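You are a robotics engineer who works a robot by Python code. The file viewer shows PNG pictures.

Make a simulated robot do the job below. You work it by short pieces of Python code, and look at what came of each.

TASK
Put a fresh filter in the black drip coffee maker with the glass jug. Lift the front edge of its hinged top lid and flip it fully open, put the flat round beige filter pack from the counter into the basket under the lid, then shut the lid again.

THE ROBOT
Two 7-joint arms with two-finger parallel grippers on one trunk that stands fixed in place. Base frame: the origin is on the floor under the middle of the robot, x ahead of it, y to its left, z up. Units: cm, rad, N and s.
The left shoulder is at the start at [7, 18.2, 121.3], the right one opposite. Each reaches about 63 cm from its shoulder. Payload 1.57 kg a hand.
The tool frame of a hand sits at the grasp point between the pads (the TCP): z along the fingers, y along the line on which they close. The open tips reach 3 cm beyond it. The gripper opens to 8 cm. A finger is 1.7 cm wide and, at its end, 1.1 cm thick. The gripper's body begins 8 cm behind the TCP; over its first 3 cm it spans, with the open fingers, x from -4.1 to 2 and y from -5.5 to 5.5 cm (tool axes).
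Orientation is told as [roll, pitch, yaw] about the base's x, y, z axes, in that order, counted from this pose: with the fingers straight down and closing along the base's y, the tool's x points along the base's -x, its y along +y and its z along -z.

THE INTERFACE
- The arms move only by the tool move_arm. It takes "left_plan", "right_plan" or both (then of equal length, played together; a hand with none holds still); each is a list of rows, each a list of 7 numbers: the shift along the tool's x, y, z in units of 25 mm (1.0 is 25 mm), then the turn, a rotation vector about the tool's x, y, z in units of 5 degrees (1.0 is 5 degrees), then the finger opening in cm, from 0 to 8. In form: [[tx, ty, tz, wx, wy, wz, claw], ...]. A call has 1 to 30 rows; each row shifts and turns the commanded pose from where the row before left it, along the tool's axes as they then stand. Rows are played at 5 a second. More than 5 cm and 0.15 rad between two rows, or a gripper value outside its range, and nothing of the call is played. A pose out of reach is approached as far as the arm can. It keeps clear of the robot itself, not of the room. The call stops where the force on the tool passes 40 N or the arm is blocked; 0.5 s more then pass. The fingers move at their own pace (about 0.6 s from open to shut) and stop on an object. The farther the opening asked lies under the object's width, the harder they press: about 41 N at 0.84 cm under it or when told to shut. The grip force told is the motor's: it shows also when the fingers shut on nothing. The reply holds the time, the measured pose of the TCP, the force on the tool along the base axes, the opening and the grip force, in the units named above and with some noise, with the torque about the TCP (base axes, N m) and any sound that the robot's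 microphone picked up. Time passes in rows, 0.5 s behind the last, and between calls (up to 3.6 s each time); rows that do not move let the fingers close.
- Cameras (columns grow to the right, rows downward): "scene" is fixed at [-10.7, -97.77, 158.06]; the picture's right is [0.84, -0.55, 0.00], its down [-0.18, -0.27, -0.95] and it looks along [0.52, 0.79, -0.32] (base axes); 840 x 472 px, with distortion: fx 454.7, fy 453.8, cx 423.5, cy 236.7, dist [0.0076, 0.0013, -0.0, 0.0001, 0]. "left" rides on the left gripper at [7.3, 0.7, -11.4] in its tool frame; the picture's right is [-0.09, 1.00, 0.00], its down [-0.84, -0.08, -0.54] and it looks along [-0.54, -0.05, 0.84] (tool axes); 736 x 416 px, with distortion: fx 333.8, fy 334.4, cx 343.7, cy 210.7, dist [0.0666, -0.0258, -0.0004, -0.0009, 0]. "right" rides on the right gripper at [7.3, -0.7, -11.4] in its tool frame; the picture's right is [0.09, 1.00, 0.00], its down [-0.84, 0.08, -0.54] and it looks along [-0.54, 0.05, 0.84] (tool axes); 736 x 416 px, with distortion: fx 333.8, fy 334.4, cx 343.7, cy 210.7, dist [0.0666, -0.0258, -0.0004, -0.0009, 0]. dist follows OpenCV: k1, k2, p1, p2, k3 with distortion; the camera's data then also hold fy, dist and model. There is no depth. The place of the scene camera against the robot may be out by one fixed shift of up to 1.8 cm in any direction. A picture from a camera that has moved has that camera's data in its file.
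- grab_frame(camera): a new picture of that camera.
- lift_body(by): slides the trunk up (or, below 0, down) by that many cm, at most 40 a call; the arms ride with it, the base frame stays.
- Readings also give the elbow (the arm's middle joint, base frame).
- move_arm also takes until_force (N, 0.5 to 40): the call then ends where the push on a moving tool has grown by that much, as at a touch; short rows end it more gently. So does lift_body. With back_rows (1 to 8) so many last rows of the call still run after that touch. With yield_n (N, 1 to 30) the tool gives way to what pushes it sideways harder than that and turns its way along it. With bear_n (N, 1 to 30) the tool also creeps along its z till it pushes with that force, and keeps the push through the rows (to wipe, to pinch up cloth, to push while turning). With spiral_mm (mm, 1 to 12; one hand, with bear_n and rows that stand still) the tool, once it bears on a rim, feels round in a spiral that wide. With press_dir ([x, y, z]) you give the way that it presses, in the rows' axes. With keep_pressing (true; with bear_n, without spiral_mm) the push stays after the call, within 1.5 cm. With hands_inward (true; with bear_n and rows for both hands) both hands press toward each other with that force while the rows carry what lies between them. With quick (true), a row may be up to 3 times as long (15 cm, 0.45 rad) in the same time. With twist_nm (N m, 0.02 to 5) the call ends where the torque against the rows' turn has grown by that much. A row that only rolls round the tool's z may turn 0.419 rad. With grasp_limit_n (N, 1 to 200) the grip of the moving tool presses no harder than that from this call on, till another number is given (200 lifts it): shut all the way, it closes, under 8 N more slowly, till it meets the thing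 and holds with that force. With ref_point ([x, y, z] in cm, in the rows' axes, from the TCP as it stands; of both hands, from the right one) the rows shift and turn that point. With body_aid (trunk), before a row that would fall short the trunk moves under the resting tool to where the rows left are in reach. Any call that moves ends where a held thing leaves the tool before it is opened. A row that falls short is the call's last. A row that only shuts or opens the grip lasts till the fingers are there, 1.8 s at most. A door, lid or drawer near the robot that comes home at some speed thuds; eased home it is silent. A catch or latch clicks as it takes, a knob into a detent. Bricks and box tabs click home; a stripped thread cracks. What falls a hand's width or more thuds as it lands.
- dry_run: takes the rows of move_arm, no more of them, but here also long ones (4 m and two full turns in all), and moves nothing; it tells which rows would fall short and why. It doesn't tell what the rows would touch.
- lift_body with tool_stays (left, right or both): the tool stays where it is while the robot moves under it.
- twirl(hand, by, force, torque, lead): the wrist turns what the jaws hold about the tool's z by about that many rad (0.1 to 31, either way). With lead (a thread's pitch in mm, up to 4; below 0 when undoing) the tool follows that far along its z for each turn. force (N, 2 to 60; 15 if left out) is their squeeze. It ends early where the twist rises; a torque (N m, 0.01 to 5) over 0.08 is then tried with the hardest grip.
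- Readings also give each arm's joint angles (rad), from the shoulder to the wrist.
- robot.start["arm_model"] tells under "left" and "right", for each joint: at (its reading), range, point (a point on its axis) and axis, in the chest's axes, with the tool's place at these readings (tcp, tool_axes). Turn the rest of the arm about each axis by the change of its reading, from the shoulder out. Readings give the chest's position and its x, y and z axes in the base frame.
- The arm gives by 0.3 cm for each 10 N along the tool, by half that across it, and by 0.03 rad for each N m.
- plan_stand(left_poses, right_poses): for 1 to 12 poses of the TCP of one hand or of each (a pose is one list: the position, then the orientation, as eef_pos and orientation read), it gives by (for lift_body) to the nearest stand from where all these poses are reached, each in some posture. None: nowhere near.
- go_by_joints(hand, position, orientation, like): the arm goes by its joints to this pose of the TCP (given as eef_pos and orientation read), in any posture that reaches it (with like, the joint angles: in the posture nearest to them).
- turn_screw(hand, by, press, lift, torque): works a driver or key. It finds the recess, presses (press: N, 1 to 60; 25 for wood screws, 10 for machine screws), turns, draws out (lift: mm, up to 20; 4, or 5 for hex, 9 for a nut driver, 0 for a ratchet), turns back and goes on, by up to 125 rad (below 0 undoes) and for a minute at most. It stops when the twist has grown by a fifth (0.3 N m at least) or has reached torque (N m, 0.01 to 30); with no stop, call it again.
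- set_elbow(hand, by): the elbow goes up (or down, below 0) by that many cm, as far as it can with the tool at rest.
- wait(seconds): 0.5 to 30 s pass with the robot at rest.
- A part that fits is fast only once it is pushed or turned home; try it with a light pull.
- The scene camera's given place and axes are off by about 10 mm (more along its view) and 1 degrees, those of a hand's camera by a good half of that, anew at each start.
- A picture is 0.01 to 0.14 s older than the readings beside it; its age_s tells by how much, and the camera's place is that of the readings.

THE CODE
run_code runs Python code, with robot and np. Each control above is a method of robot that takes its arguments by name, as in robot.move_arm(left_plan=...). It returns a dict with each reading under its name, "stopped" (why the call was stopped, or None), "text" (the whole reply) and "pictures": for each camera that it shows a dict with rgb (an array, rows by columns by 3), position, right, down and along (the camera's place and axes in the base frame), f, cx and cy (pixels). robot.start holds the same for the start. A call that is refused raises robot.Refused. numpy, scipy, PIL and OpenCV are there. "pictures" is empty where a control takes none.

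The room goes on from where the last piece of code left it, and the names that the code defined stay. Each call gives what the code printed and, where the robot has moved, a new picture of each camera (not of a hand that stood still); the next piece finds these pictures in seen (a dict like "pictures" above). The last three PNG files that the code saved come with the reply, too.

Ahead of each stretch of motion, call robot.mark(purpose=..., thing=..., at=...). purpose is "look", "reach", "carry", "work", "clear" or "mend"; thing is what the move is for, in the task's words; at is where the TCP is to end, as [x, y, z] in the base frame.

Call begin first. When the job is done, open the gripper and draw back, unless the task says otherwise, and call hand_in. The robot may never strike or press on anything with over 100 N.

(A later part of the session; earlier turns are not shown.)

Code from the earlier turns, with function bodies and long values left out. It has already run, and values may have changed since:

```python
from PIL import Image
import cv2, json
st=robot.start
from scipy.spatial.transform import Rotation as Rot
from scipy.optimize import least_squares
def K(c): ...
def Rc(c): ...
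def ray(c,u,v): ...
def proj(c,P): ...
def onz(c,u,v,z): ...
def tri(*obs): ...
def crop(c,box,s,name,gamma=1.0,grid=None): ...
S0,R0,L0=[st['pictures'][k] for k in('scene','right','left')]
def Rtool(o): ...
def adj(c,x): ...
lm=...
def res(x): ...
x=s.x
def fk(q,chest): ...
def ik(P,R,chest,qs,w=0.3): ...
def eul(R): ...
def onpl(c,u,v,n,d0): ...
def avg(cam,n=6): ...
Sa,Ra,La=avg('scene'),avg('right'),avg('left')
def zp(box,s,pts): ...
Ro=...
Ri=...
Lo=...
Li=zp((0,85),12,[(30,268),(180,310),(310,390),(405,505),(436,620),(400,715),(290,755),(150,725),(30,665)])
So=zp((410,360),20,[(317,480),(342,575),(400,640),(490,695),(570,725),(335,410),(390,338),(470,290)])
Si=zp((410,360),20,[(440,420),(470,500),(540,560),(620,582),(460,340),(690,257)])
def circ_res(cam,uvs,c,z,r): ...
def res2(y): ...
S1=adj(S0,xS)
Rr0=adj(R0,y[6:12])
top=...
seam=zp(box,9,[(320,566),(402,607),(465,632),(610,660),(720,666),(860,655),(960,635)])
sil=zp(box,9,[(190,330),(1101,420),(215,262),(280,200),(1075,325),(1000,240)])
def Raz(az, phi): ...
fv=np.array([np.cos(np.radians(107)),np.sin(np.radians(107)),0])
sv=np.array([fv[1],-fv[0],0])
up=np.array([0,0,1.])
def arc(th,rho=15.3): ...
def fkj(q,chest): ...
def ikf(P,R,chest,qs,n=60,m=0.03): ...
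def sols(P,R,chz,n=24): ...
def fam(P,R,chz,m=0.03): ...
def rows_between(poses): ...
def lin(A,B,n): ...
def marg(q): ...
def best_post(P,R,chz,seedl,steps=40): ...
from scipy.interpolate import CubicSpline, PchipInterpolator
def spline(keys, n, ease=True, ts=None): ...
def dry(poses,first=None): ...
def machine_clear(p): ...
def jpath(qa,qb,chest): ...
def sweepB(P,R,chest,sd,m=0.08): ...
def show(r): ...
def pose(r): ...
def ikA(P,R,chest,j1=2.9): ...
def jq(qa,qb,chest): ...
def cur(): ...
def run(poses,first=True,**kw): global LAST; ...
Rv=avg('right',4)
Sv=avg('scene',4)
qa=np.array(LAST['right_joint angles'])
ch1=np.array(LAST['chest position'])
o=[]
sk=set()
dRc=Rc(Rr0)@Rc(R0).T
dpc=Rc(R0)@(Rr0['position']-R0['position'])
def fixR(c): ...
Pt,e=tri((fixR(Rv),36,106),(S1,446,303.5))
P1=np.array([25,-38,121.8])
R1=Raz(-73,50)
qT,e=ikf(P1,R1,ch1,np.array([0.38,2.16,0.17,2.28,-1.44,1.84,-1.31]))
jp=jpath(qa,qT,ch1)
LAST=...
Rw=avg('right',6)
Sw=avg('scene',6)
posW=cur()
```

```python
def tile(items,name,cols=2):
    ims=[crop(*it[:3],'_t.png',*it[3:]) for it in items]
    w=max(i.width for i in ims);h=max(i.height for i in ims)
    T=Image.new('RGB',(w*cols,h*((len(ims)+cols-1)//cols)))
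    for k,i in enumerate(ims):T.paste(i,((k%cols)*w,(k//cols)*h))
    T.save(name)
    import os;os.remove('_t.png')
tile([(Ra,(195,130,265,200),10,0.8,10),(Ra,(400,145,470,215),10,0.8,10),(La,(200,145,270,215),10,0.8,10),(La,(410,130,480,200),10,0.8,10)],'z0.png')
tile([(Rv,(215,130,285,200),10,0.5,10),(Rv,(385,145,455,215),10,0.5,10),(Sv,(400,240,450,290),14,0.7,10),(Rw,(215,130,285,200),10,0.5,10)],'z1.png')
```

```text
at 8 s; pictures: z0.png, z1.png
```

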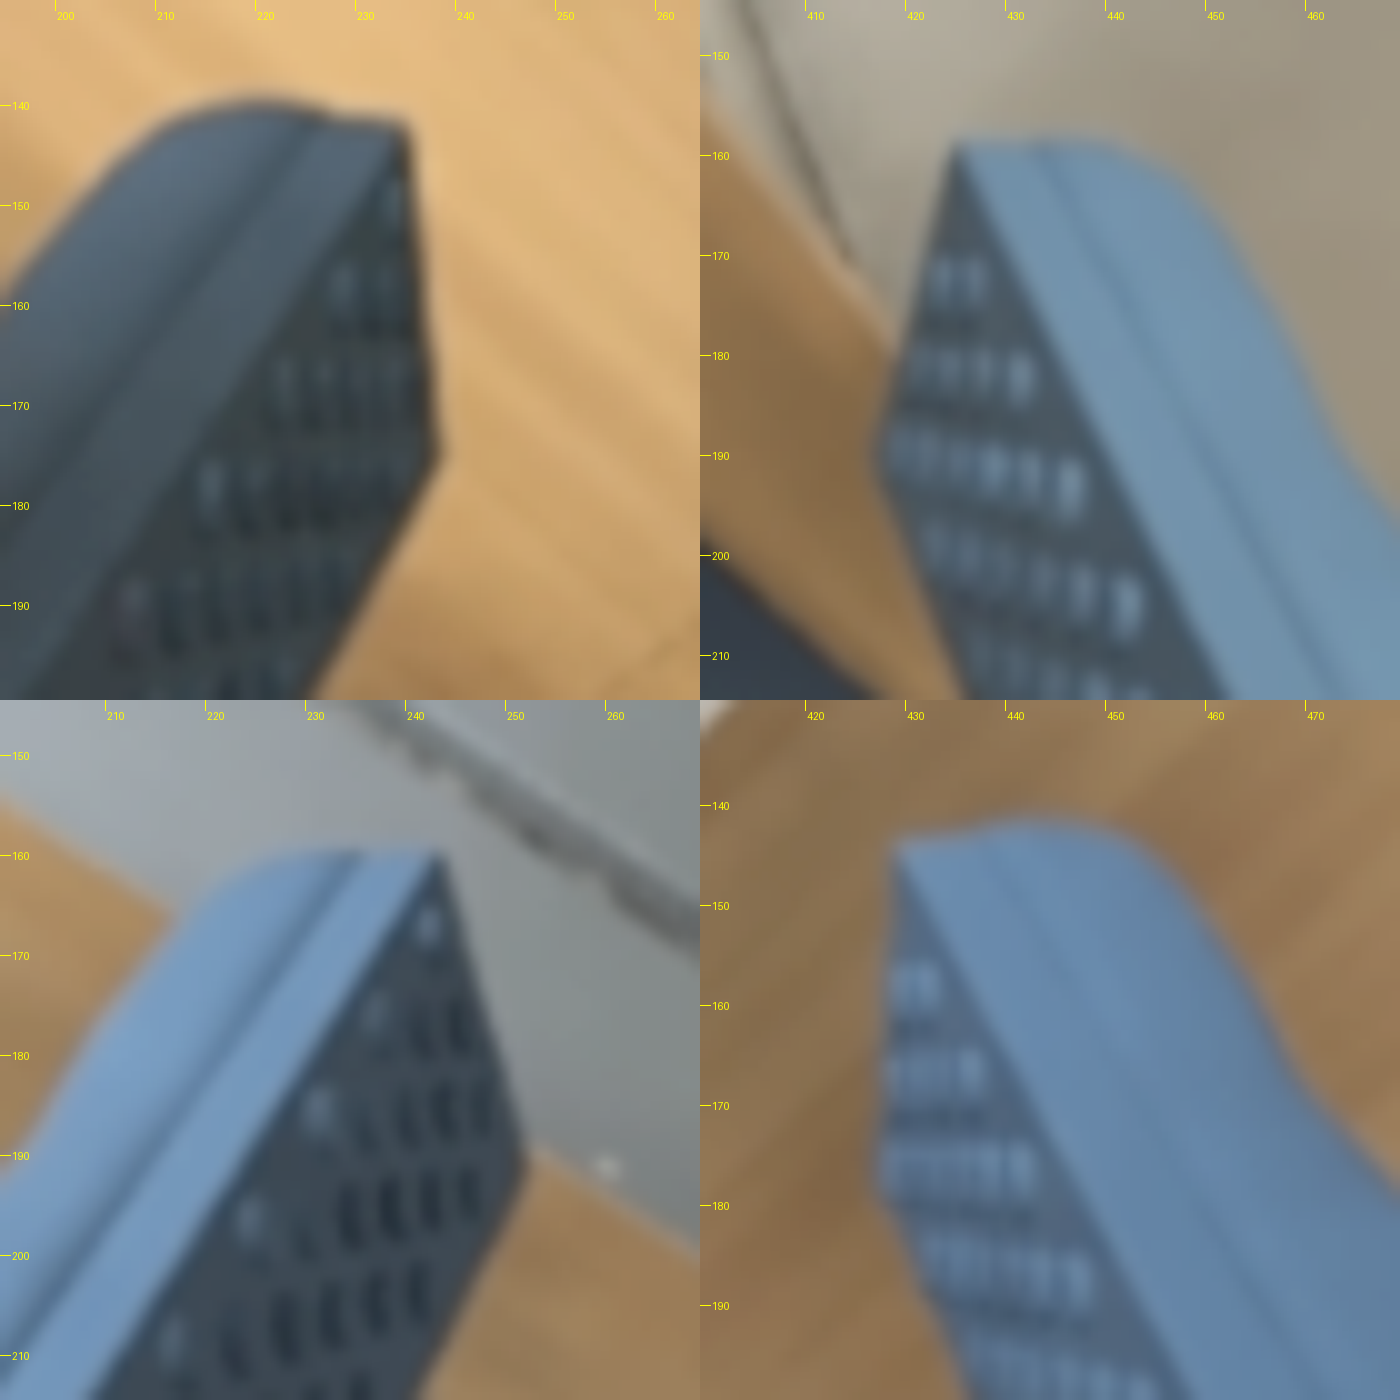

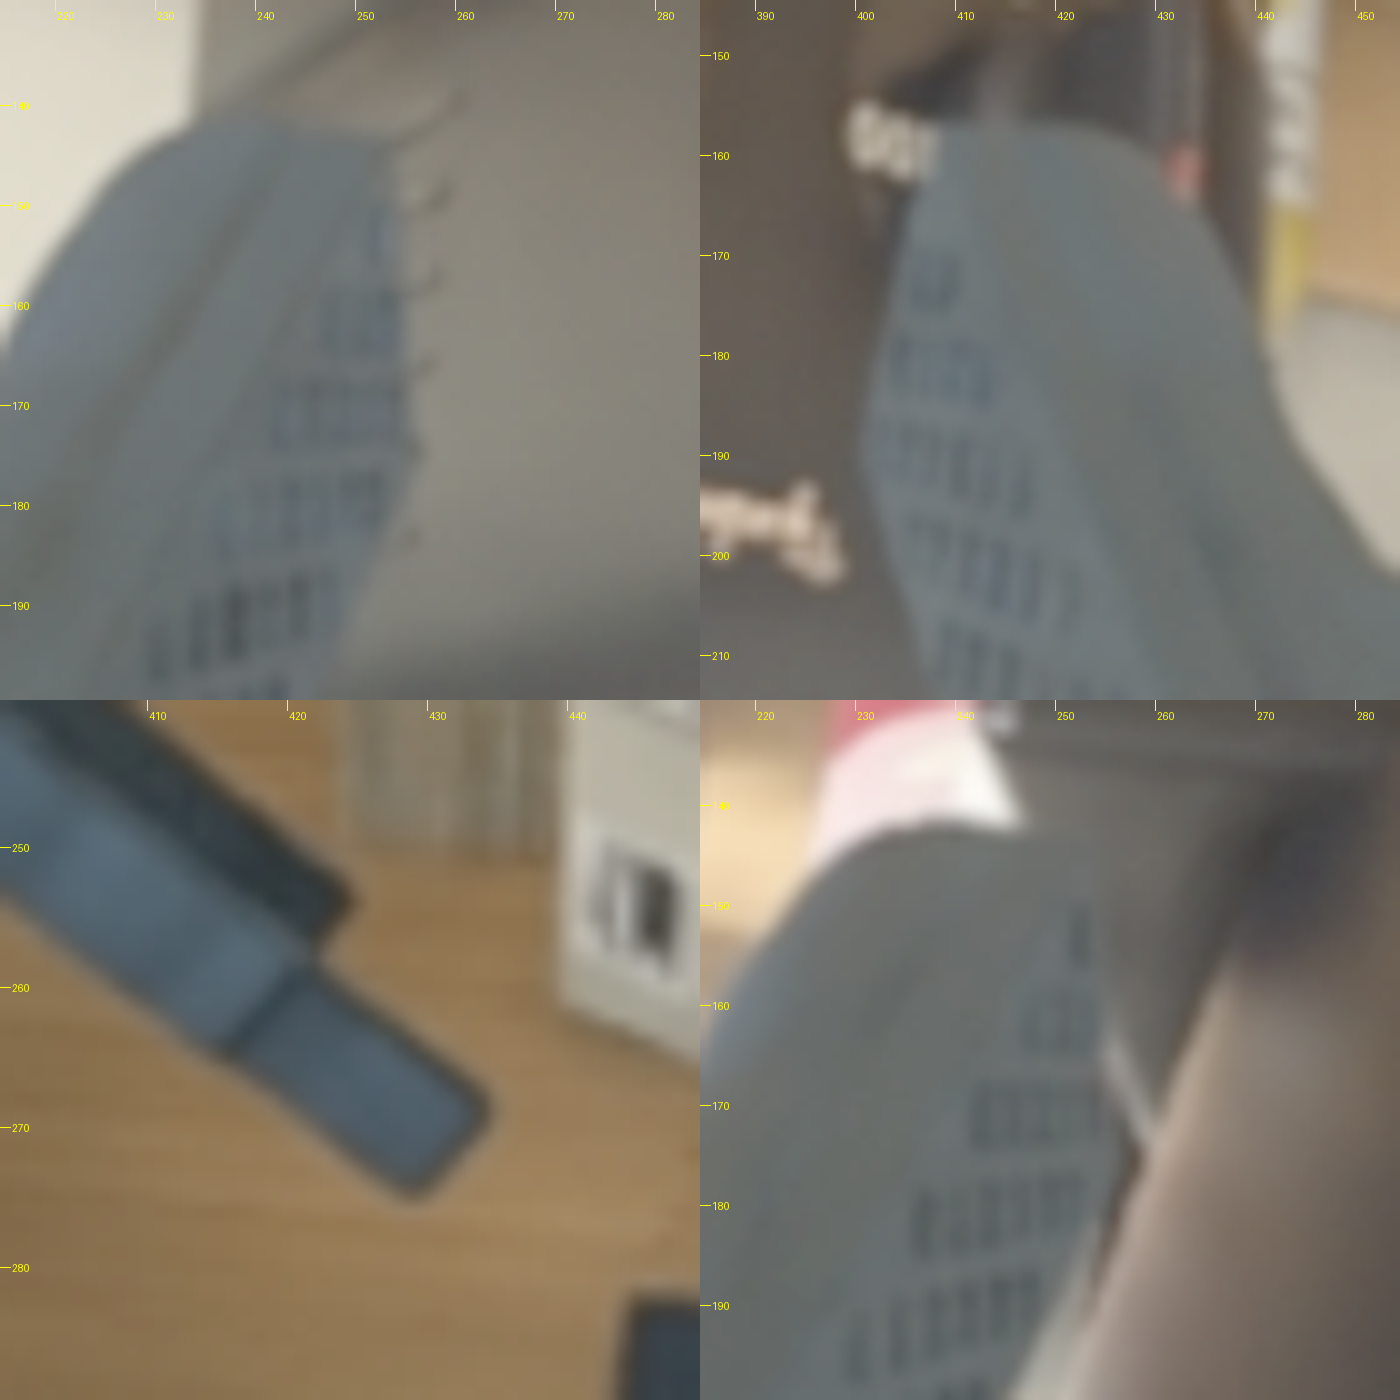

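```python
def adjc(c,x):
    c=dict(c);M=Rc(c);c['position']=np.array(c['position'])+M.T@x[:3]
    c['right'],c['down'],c['along']=Rot.from_rotvec(x[3:6]).as_matrix()@M;return c
poseV=(np.array([30.73,-31.92,125.54]),Rtool([0.005,-0.836,-0.353]),6.52)
pose0=(np.array(st['right_eef_pos']),Rtool(st['right_orientation']),8.0);pose0L=(np.array(st['left_eef_pos']),Rtool(st['left_orientation']),8.0)
def TP(ps,v): return ps[0]+ps[1]@np.array(v,float)
def toolcam(side):
    sg=1 if side=='left' else -1
    c=dict(R0);al=np.array([-0.54,-0.05*sg,0.84]);ri=np.array([-0.09*sg,1.0,0]);al/=np.linalg.norm(al);ri-=al*(ri@al);ri/=np.linalg.norm(ri)
    c.update(position=np.array([7.3,0.7*sg,-11.4]),right=ri,down=np.cross(al,ri),along=al);return c
for nm,c,ps in(('R0',R0,pose0),('Ra',Ra,pose0),('Rv',Rv,poseV),('Rw',Rw,posW),('L0',L0,pose0L)): print(nm,ps[1].T@(c['position']-ps[0]),(Rc(c)@ps[1]).ravel().round(3).tolist())
TR,TL=toolcam('right'),toolcam('left')
def circ_px(cam,uvs,c,z,rr):
    a=np.linspace(0,2*np.pi,241);Q=proj(cam,np.c_[c[0]+rr*np.cos(a),c[1]+rr*np.sin(a),np.full(a.size,z)]);out=[]
    for uv in uvs:
        d=Q[1:]-Q[:-1];w=np.array(uv)-Q[:-1];t=np.clip((w*d).sum(1)/(d*d).sum(1),0,1);e=np.linalg.norm(w-d*t[:,None],axis=1);i=e.argmin()
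        out.append(e[i]*np.sign(d[i,0]*w[i,1]-d[i,1]*w[i,0]))
    return np.array(out)
seamW=zp((220,110),6,[(125,790),(250,768),(400,760),(830,790),(950,810),(1050,835),(1115,865)])
seamV=zp((0,0),5,[(210,524),(300,563),(400,612),(470,658),(515,700)])
topW=zp((220,110),6,[(245,1097),(600,1125),(965,1138)])
names=dict(S=slice(0,6),R=slice(6,12),L=slice(12,18))
def res3(v):
    S=adjc(S0,v[0:6]);fR=lambda c:adjc(c,v[6:12]);Ll=adjc(La,v[12:18]);Rr=fR(Ra);W=fR(Rw);V=fR(Rv);r=[]
    zc,hw=v[18],v[19]
    for P,uv in((TP(pose0,[0,-4.55,3]),(403,233.3)),(TP(pose0,[0,4.55,3]),(382.3,221.8)),(TP(posW,[0,-3.6,3]),(398.7,315.5)),(TP(posW,[0,3.3,3]),(427.8,299.3)),(TP(poseV,[0,-3.6,3]),(432.2,272.3)),(TP(poseV,[-.8,3.4,3]),(425,253.7))):
        r+=list((proj(S,P)[0]-uv)/0.8)
    for cam,w,uvs in((adjc(TR,v[6:12]),4.0,[(235.3,141.8),(238.7,175.3),(425,158.6),(416.4,190)]),(adjc(TR,v[6:12]),3.26,[(253.5,143.2),(256.3,175.5),(407.5,156.7),(400.3,189.3)]),(adjc(TL,v[12:18]),4.0,[(243.5,159.5),(252.5,191.3),(428.7,143.5),(426.5,177.5)])):
        r+=list(((proj(cam,[[hw,-w,3],[-hw,-w,3],[hw,w,3],[-hw,w,3]])-np.array(uvs))/1.5).ravel())
    for i,(a,b,c,dz) in enumerate(lm[:6]):
        P=[v[20+2*i],v[21+2*i],zc+dz]
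        for cam,uv in((Rr,a),(Ll,b),(S,c)):
            if uv is not None:r+=list((proj(cam,P)[0]-uv)/1.2)
    c=v[32:34];zo,zi,ro,ri=v[34:38]
    for cam,a,b,sg in((Rr,Ro,Ri,.08),(Ll,Lo,Li,.12),(S,So,Si,.2)):
        r+=list(np.array(circ_res(cam,a,c,zo,ro))/sg)+list(np.array(circ_res(cam,b,c,zi,ri))/sg)
    c=v[38:40];zs,rs,zt,rt,ang,ft,hs,z1,z2,fs,hsh,zsh=v[40:52]
    F=np.array([np.cos(ang),np.sin(ang),0]);Sd=np.array([F[1],-F[0],0]);M=lambda f,s,z:np.r_[c,0]+F*f+Sd*s+up*z
    r+=list(circ_px(S,seam,c,zs,rs)/.8)+list(circ_px(W,seamW,c,zs,rs)/.8)+list(circ_px(V,seamV,c,zs,rs)/1.2)+list(circ_px(S,top,c,zt,rt)/1.2)+list(circ_px(W,topW,c,zt,rt)/1.5)
    for cam,P,uv,sg in((W,M(ft,-hs,z2),(294.2,245.8),1),(W,M(ft,hs,z2),(355.2,250),1),(W,M(ft,-hs,z1),(294.8,234),1),(W,M(ft,hs,z1),(355.8,238.8),1),
                       (S,M(ft,-hs,z2),(434.8,309.7),.8),(S,M(ft,hs,z2),(445.3,302.5),1),(V,M(ft,hs,z2),(38.5,109),2),(V,M(ft,hs,z1),(40,96),2),
                       (W,M(fs,-hsh,zsh),(242,132.5),1.2),(W,M(fs,hsh,zsh),(418,150.5),1.2),(S,M(fs,-hsh,zsh),(438.5,393.5),1),(V,M(fs,hsh,zsh),(143.5,20.5),2)):
        r+=list((proj(cam,P)[0]-uv)/sg)
    for a,b in(((440,394),(502,427)),((508,379),(563,328))):
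        d=onz(S,*b,115)-onz(S,*a,115);r.append((np.arctan(d[1]/d[0])-(ang-np.pi if a[0]==440 else ang-np.pi/2))/0.015)
    r+=list(v[:3]/[1.2,1.2,2])+list(v[3:6]/0.012)
    for k in(6,12): r+=list(v[k:k+3]/[.4,.4,1.2])+list(v[k+3:k+6]/0.008)
    return np.array(r)
v0=np.r_[np.zeros(18),90.5,.8,x[19:31],39,-30.7,91.5,92.2,4.3,3,29.8,-54.5,121,7.3,124.4,4.8,np.radians(107),8.8,1.8,121.2,122,5,7,113]
s=least_squares(res3,v0);v=s.x;sd=np.sqrt(np.diag(np.linalg.inv(s.jac.T@s.jac)))
print('S',v[:3],np.degrees(v[3:6]),'R',v[6:9],np.degrees(v[9:12]),'L',v[12:15],np.degrees(v[15:18]),'zc,hw',v[18:20],sd[18])
print('pack',v[32:38],sd[32:38]);print('lid',v[38:44],np.degrees(v[44]),'tab',v[45:49],'shelf',v[49:52],sd[38:52]);print(np.sqrt((s.fun**2).mean()),np.abs(s.fun).max(),s.fun[:36])
```

```text
R0 [  7.12  -0.46 -11.64] [0.093, 0.996, 0.001, -0.837, 0.079, -0.541, -0.539, 0.05, 0.841]
Ra [  7.12  -0.46 -11.64] [0.093, 0.996, 0.001, -0.837, 0.079, -0.541, -0.539, 0.05, 0.841]
Rv [  7.08  -0.63 -11.57] [0.091, 0.996, 0.001, -0.837, 0.077, -0.542, -0.539, 0.049, 0.841]
Rw [  7.32  -0.54 -11.5 ] [0.093, 0.996, -0.0, -0.837, 0.078, -0.542, -0.54, 0.051, 0.84]
L0 [  7.16   0.48 -11.39] [-0.093, 0.996, -0.001, -0.837, -0.078, -0.542, -0.54, -0.049, 0.84]
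S [-0.29  1.26 -0.92] [ 0.56 -0.36  0.47] R [0.51 0.1  1.31] [ 0.65 -0.33 -0.26] L [0.46 0.21 1.14] [0.06 0.63 0.13] zc,hw [91.07  0.79] 0.2887550667301468
pack [ 39.87 -30.15  91.71  92.46   4.33   3.02] [0.16 0.13 0.23 0.23 0.03 0.02]
lid [ 30.11 -54.32 120.96   7.32 124.48   4.95] 106.71946616454285 tab [  9.46   1.8  121.37 122.01] shelf [  3.87   7.39 112.01] [0.08 0.15 0.06 0.1  0.07 0.08 0.01 0.14 0.03 0.06 0.05 0.16 0.08 0.13]
0.6383827525206065 2.729906547298242 [ 0.3   0.23 -0.18  0.12  0.89  0.42 -2.5   2.29 -1.41 -1.25  0.02  0.46
  0.5   0.35  0.44  0.59 -0.8  -0.56 -0.24 -0.28  0.43  0.48  0.03  1.34
 -0.4  -0.16 -0.12 -0.59  0.33 -0.04  0.27 -0.23 -0.3   0.31  0.09 -0.09]
at 8 s; pictures: none, as the robot has not moved
```

```python
VF=v.copy()
fS=lambda c:adjc(c,VF[0:6]);fR=lambda c:adjc(c,VF[6:12])
S1=fS(S0);ang=VF[44];fv=np.array([np.cos(ang),np.sin(ang),0]);sv=np.array([fv[1],-fv[0],0]);C0=np.r_[VF[38:40],0];AZ=np.degrees(ang)-180
def plane(c,a,b):
    o,d1=ray(c,*a);_,d2=ray(c,*b);n=np.cross(d1,d2);n/=np.linalg.norm(n);return n,n@o
n1,d1=plane(S1,(556,150),(697,471));n2,d2=plane(fR(Rv),(20,317),(600,311))
dl=np.cross(n1,n2);dl/=np.linalg.norm(dl)
for xx in(20,35,60):
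    P=np.linalg.solve(np.array([n1,n2,[1,0,0]]),[d1,d2,xx]);print('cab edge',P,P[0]-P[1])
print('handle',tri((fR(Rv),314,380),(S1,575,186)))
print('plate',[(onz(S1,508,378,z)-C0)@np.c_[fv,sv] for z in(120.5,121,121.5)],[(onz(S1,563,327.5,z)-C0)@np.c_[fv,sv] for z in(120.5,121,121.5)])
Hh=np.array([-7.3,121.0]);Gp=np.array([8.7,121.7])
def lidpt(p,th,H=None):
    H=Hh if H is None else H;t=np.radians(th);d=np.array(p)-H;w=H+np.array([d[0]*np.cos(t)-d[1]*np.sin(t),d[0]*np.sin(t)+d[1]*np.cos(t)])
    return C0+fv*w[0]+up*w[1]
phi_of=PchipInterpolator([0,30,60,90,120],[50,41,30,21,15])
def lidpose(th,g=0.,H=None,phi=None):
    R=Raz(AZ,float(phi_of(th)) if phi is None else phi);return (lidpt(Gp,th,H)-R[:,2]*2.3,R,g)
print(lidpose(0)[0],lidpose(105)[0],cur()[1].T@(lidpt(Gp,0)-cur()[0]))
print(dry([cur(),lidpose(0,5)]+[lidpose(t) for t in range(5,116,5)]))
```

```text
cab edge [ 20.   -84.83 133.86] 104.82533078164141
cab edge [ 35.   -69.78 133.99] 104.77767677591214
cab edge [ 60.   -44.7  134.22] 104.69825343303003
handle (array([ 58.72, -42.94, 139.52]), [2.07, 2.07])
plate [array([-7.51, -7.82]), array([-7.83, -8.43]), array([-8.14, -9.04])] [array([-7.63,  8.79]), array([-7.94,  7.95]), array([-8.25,  7.11])]
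[ 27.18 -44.57 123.46] [ 32.97 -63.83 136.97] [-6.47  0.22  5.45]
every row is in reach
at 8 s; pictures: scene
```

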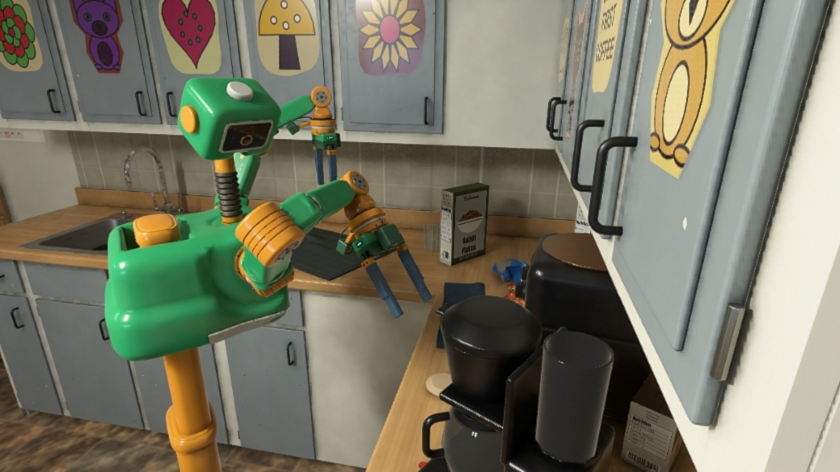

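```python
Gq=lidpose(0,4.8)
robot.mark(purpose='reach',thing="front edge of the coffee maker's lid",at=Gq[0].tolist())
c=cur();mid=Gq[0]+fv*3.2-up*0.3
ps=spline([[*c[0],-73,50,6.5],[*mid,AZ,50,5.5],[*Gq[0],AZ,50,4.8]],6)
run(ps)
Rg=avg('right',4);Sg=avg('scene',4);posG=cur()
from PIL import ImageDraw
def overlay(cam,img,box,s,name,lines,gamma=0.5):
    im=crop(img,box,s,name,gamma,20);d=ImageDraw.Draw(im)
    for L in lines:
        uv=(proj(cam,L)+.5-box[:2])*s;d.line([tuple(p) for p in uv],fill=(0,255,0))
    im.save(name)
def lidlines(th,H=None):
    a=np.linspace(0,2*np.pi,49);L=[]
    for rr,z in((7.32,120.96),(4.95,124.48)): L.append([lidpt((rr*np.cos(t),z),th,H)+sv*rr*np.sin(t) for t in a])
    for z in(121.37,122.0): L.append([lidpt((f_,z),th,H)+sv*s_ for f_,s_ in((7.1,-1.8),(9.46,-1.8),(9.46,1.8),(7.1,1.8))])
    return L
overlay(fR(Rg),Rg,(200,90,460,290),5,'z0.png',lidlines(0));overlay(S1,Sg,(400,260,560,370),8,'z1.png',lidlines(0))
```

```text
stopped None
time_s 10.2
right_eef_pos [27.15, -44.72, 123.47]
right_orientation [-0.001, -0.7, -1.279]
right_contact_force [0.0, 0.0, 0.0]
right_torque [-0.02, 0.02, 0.0]
right_opening 4.79
right_finger_force 0.1
right_joint angles [0.424, 2.206, -0.045, 1.981, -1.566, 1.681, -1.646]
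right_elbow [3.77, -35.66, 135.15]
chest position [0.13, -0.11, 122.72]
| right joints allow a turn about the tool's z of: [4.712, -1.222]
| stops so far: 1
at 10 s; pictures: scene, right, z0.png, z1.png
```

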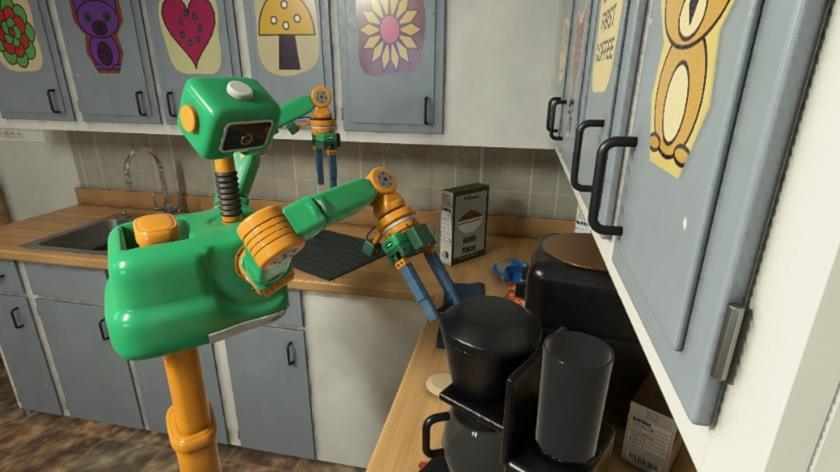

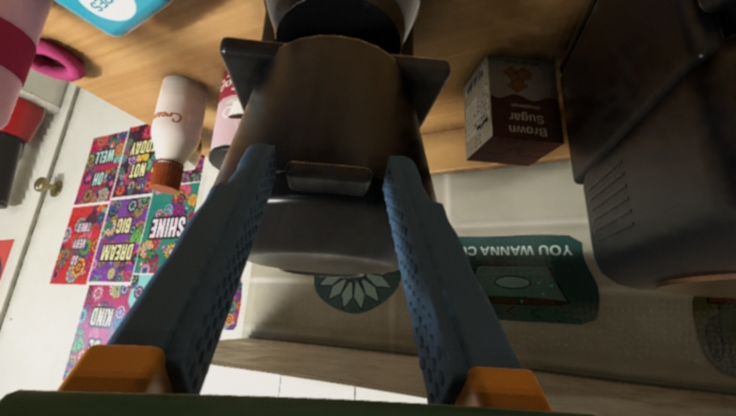

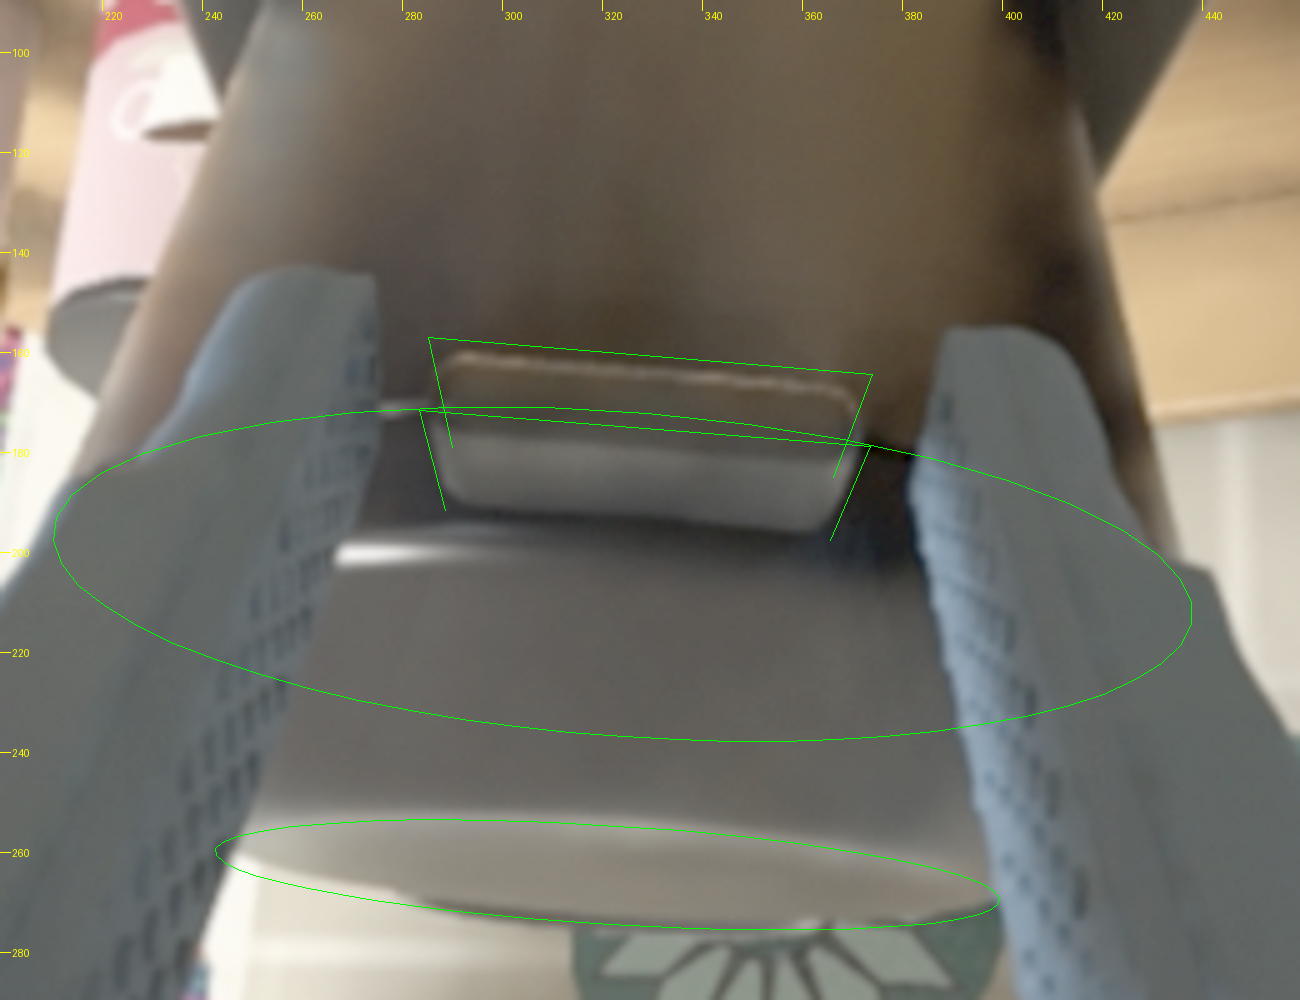

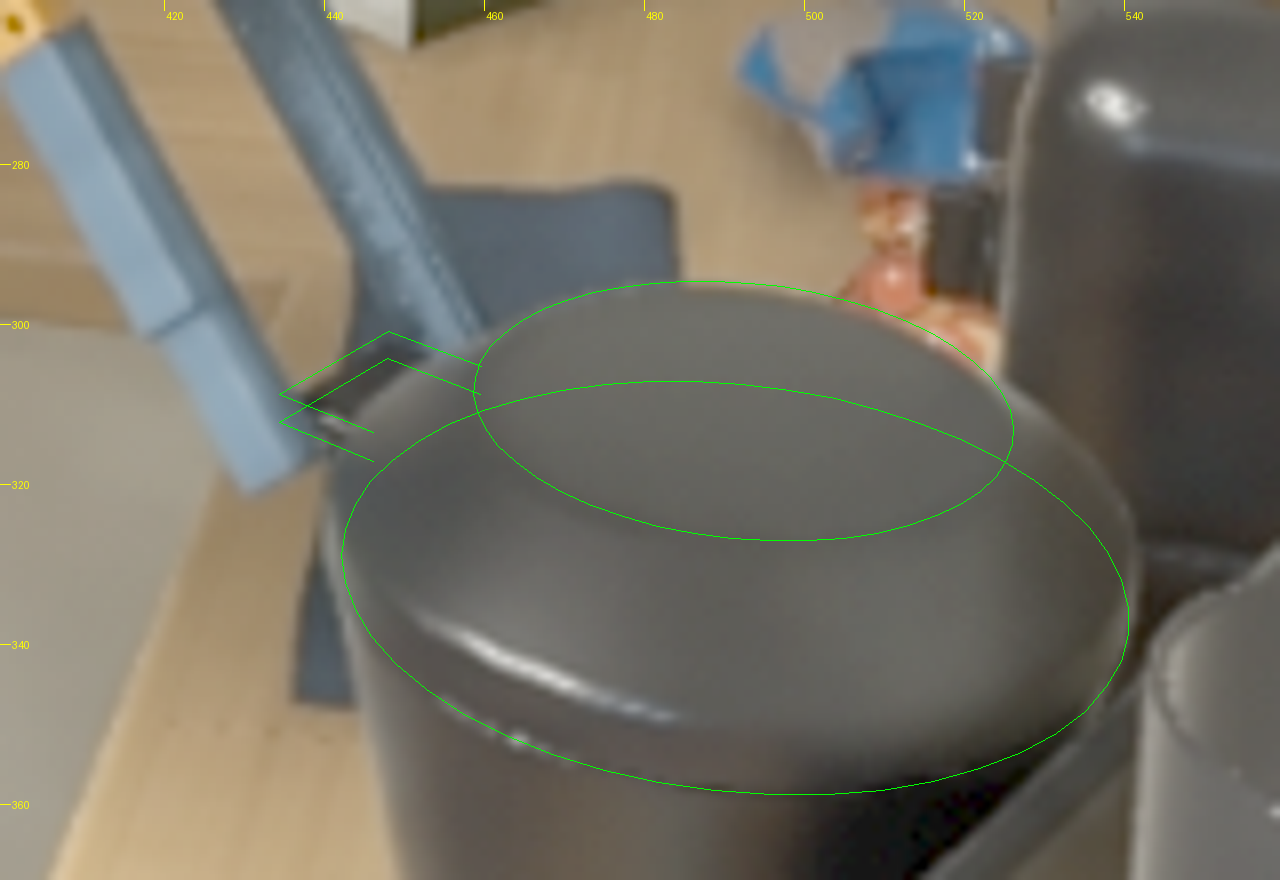

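```python
Hh=np.array([-7.4,121.0]);Gp=np.array([8.6,121.7])
robot.mark(purpose='work',thing="coffee maker's lid",at=lidpose(105)[0].tolist())
LAST=robot.move_arm(right_plan=[[0,0,0,0,0,0,0]],grasp_limit_n=6);show(LAST)
if 3.0<LAST['right_opening']<3.9:
    ps=[lidpose(t) for t in (0,2,5,9,14,20,26,32,38,44,50)]
    run(ps,until_force=6)
    Rh=avg('right',4);Sh=avg('scene',4);posH=cur()
    overlay(fR(Rh),Rh,(160,0,500,290),4,'z0.png',lidlines(50));overlay(S1,Sh,(420,220,580,380),7,'z1.png',lidlines(50))
```

```text
stopped None
time_s 12.0
right_eef_pos [27.18, -44.71, 123.46]
right_orientation [-0.004, -0.703, -1.275]
right_contact_force [-2.9, -0.8, -0.3]
right_torque [-0.01, 0.04, 0.05]
right_opening 3.61
right_finger_force 4.1
right_joint angles [0.424, 2.206, -0.045, 1.986, -1.569, 1.679, -1.646]
right_elbow [3.77, -35.66, 135.15]
chest position [0.06, -0.1, 122.72]
| right joints allow a turn about the tool's z of: [4.712, -1.222]
| stops so far: 1
stopped None
time_s 17.8
right_eef_pos [28.72, -50.03, 135.23]
right_orientation [0.003, -0.985, -1.277]
right_contact_force [-2.7, -0.1, 2.2]
right_torque [0.0, 0.06, 0.01]
right_opening 3.61
right_finger_force 4.2
right_joint angles [0.257, 2.356, 0.133, 1.566, -1.714, 1.607, -1.972]
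right_elbow [5.33, -33.41, 138.49]
chest position [0.04, 0.09, 122.67]
| right joints allow a turn about the tool's z of: [5.061, -1.047]
| stops so far: 1
at 18 s; pictures: scene, right, z0.png, z1.png
```

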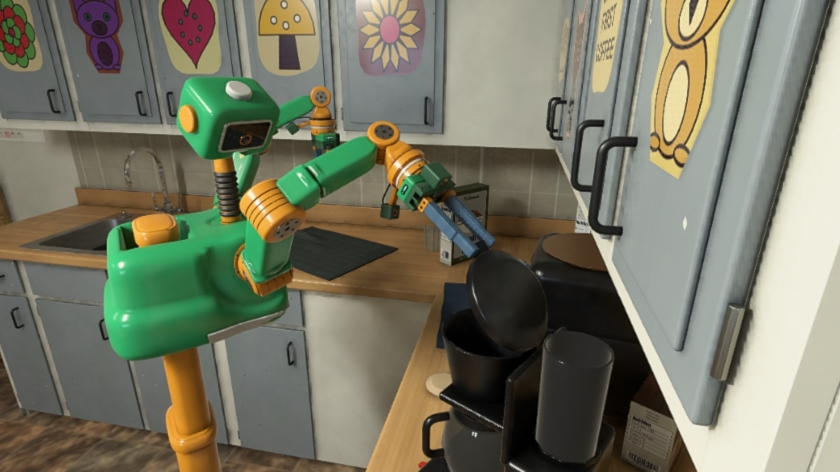

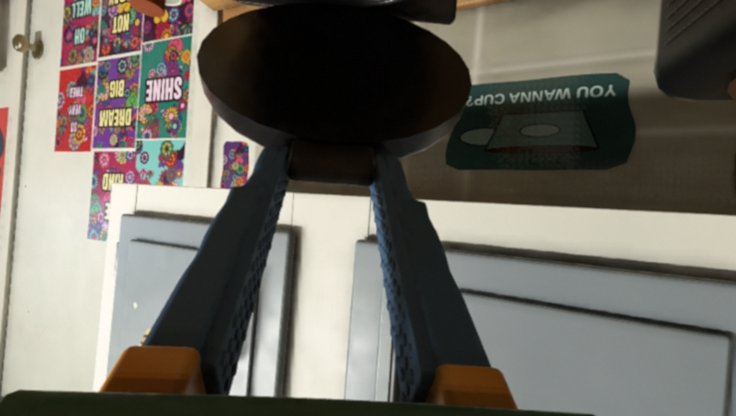

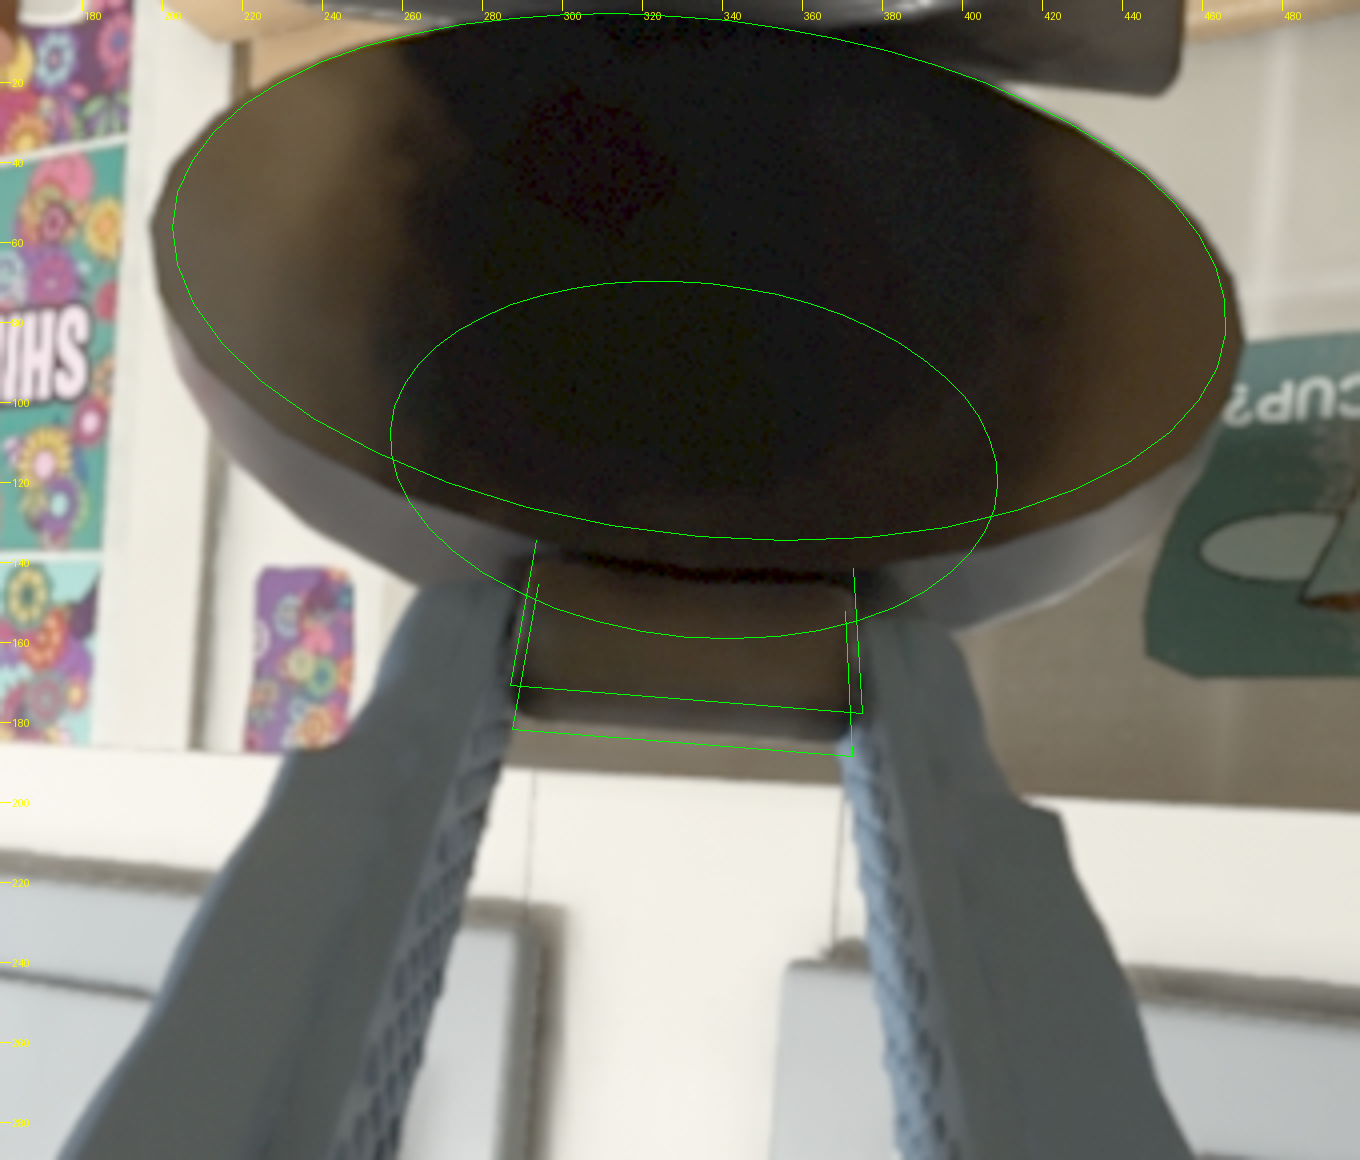

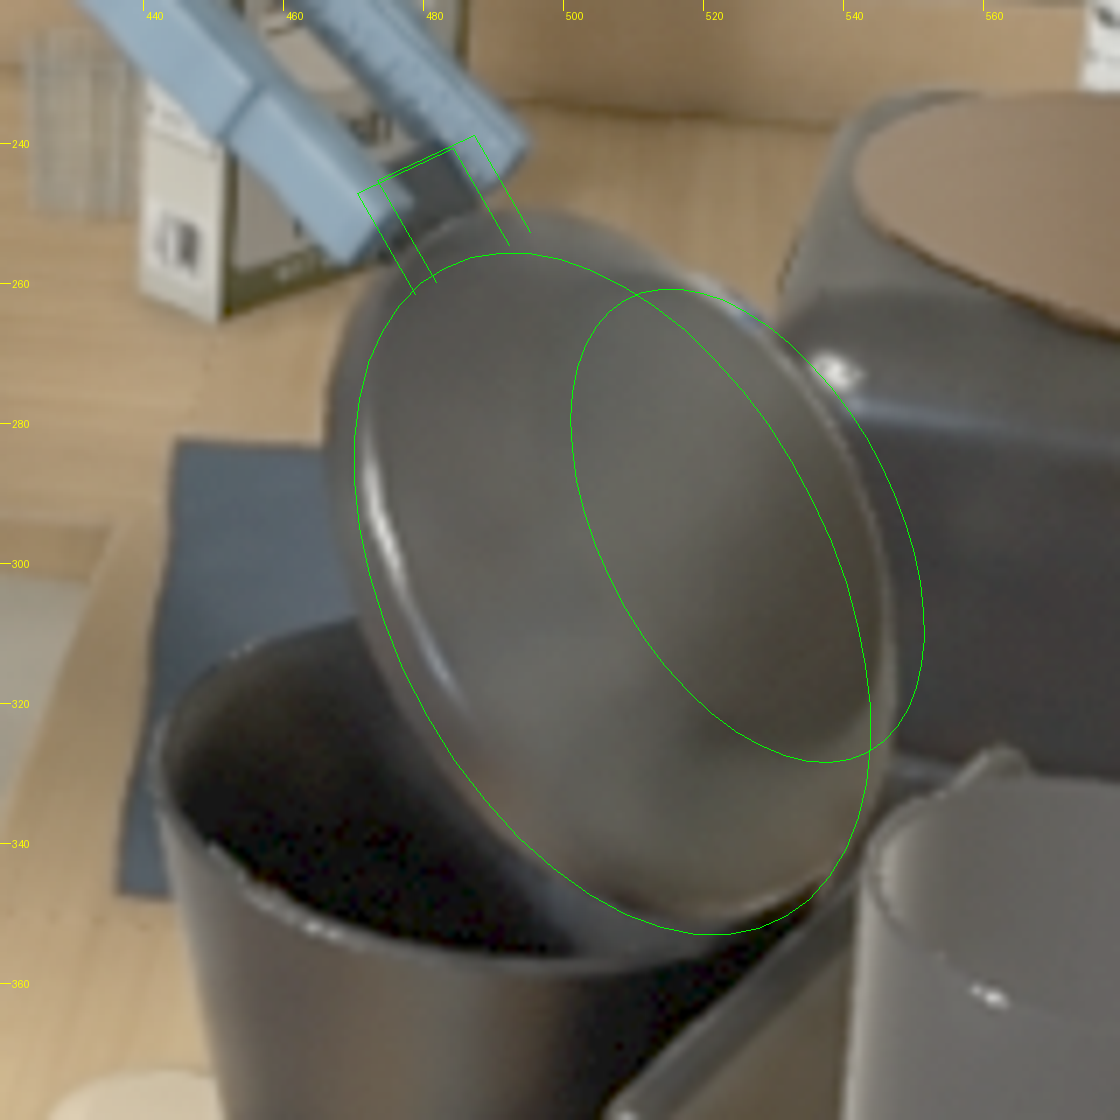

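```python
def hull_res(cam,pts3,uvs):
    Q=proj(cam,pts3).astype(np.float32);hull=cv2.convexHull(Q)[:,0].astype(float);hull=np.vstack([hull,hull[:1]]);out=[]
    d=hull[1:]-hull[:-1]
    for uv in uvs:
        w=np.array(uv)-hull[:-1];t=np.clip((w*d).sum(1)/(d*d).sum(1),0,1);e=np.linalg.norm(w-d*t[:,None],axis=1);i=e.argmin()
        out.append(e[i]*np.sign(d[i,0]*w[i,1]-d[i,1]*w[i,0]))
    return np.array(out)
aa=np.linspace(0,2*np.pi,72,endpoint=False)
def lidcirc(rr,z,th,H,dc=(0,0)):
    t=np.radians(th);f_=rr*np.cos(aa)+dc[0]-H[0];dz=z-H[1]
    return C0+np.outer(H[0]+f_*np.cos(t)-dz*np.sin(t),fv)+np.outer(H[1]+f_*np.sin(t)+dz*np.cos(t),up)+np.outer(rr*np.sin(aa)+dc[1],sv)
silH=zp((420,220),7,[(325,430),(335,350),(365,290),(430,235),(500,210),(560,213),(620,235),(770,320),(830,400),(872,490),(893,600),(893,700),(882,790)])
rimH=zp((160,0),4,[(150,228),(175,160),(235,105),(330,62),(400,40),(1020,92),(1100,138),(1180,205),(1225,270),(1245,345),(1215,420),(1150,480),(1050,530),(950,560),(450,510),(340,462),(250,400),(180,320)])
skH=zp((160,0),4,[(215,445),(300,520),(410,582),(970,630),(1060,598),(1150,535),(1210,455)])
sil0=sil+zp((420,285),9,[(560,92),(700,106),(830,145),(450,110)])
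silW=zp((220,110),6,[(66,915),(150,1010),(245,1097),(600,1125),(965,1138),(1060,1070),(1146,985),(75,830),(1146,910)])
def res4(w):
    th,H,Rl,zb,zk,rt,zt,dc=w[0],w[1:3],w[3],w[4],w[5],w[6],w[7],w[8:10]
    body=lambda t:np.vstack([lidcirc(Rl,zb,t,H,dc),lidcirc(Rl,zk,t,H,dc),lidcirc(rt,zt,t,H,dc)])
    return np.r_[hull_res(S1,body(th),silH)/.6,hull_res(fR(Rh),lidcirc(Rl,zb,th,H,dc),rimH)/1.5,hull_res(fR(Rh),body(th),skH)/1.5,
                 hull_res(S1,body(0),sil0)/.6,hull_res(fR(Rw),body(0),silW)/1.2,circ_px(S1,seam,(C0+fv*dc[0]+sv*dc[1])[:2],zb,Rl)/.7,circ_px(fR(Rw),seamW,(C0+fv*dc[0]+sv*dc[1])[:2],zb,Rl)/1.2,dc/.2]
s=least_squares(res4,[49,-7.8,121.3,7.45,121,122.3,4.9,124.5,0,0],diff_step=None,x_scale=1,jac='3-point',**dict(method='trf')) if False else None
def lsq(fun,w0,h=0.02,n=25):
    w=np.array(w0,float)
    for it in range(n):
        r0=fun(w);J=np.array([(fun(w+h*e)-fun(w-h*e))/(2*h) for e in np.eye(len(w))]).T
        dw=-np.linalg.solve(J.T@J+1e-2*np.eye(len(w)),J.T@r0);w+=dw
        if np.abs(dw).max()<2e-3:break
    return w,np.sqrt(np.diag(np.linalg.inv(J.T@J+1e-6*np.eye(len(w))))),fun(w)
w,sd,rr=lsq(res4,[49,-7.8,121.3,7.45,121,122.3,4.9,124.5,0,0]);print(w,sd,np.sqrt((rr**2).mean()))
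pv=posH[0]+posH[1][:,2]*2.3;print('pivot now',(pv-C0)@np.c_[fv,sv,up],'radius',np.hypot((pv-C0)@fv-w[1],pv[2]-w[2]),'radius at start',np.hypot(*(Gp-w[1:3])))
```

```text
[ 49.56  -7.46 121.67   7.41 121.02 122.24   5.26 124.22   0.1    0.  ] [0.28 0.06 0.06 0.02 0.03 0.05 0.12 0.07 0.04 0.02] 0.7448887720643509
pivot now [  2.59  -0.09 133.96] radius 15.878450021695324 radius at start 16.063564610546106
at 18 s; pictures: none, as the robot has not moved
```

```python
Hh=np.array([-7.46,121.67]);Gp=np.array([8.63,121.7])
ths=[50,55,61,67,73,79,85,90,94]+list(np.arange(96,112.1,1.25))
ps=[lidpose(t) for t in ths];print(len(ps))
robot.mark(purpose='work',thing="coffee maker's lid",at=lidpose(105)[0].tolist())
run(ps,until_force=3.5)
Ro_=avg('right',4);So_=avg('scene',4);posO=cur()
pv=posO[0]+posO[1][:,2]*2.3;thO=np.degrees(np.arctan2(pv[2]-Hh[1],(pv-C0)@fv-Hh[0]));print(thO,np.hypot((pv-C0)@fv-Hh[0],pv[2]-Hh[1]))
overlay(fR(Ro_),Ro_,(160,0,500,290),4,'z0.png',lidlines(thO));overlay(S1,So_,(430,190,630,380),6,'z1.png',lidlines(thO))
```

```text
22
stopped stopped in row 7 (right hand): the force on the tool changed by as much as was asked; the commanded pose now lies on the row's line, as far along as the tool got
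time_s 22.5
right_eef_pos [31.21, -58.14, 138.5]
right_orientation [-0.001, -1.194, -1.284]
right_contact_force [-0.8, 0.6, 3.5]
right_torque [-0.08, 0.0, 0.02]
right_opening 3.61
right_finger_force 3.9
right_joint angles [0.091, 2.314, 0.086, 1.253, -1.916, 1.3, -2.1]
right_elbow [8.03, -34.03, 137.68]
chest position [0.07, 0.04, 122.67]
| right joints allow a turn about the tool's z of: [5.236, -0.873]
| stops so far: 1
| stopped in row 7 (right hand): the force on the tool changed by as much as was asked; the commanded pose now lies on the row's line, as far along as the tool got
85.17950071178691 16.04046795281664
at 22 s; pictures: scene, right, z0.png, z1.png
```

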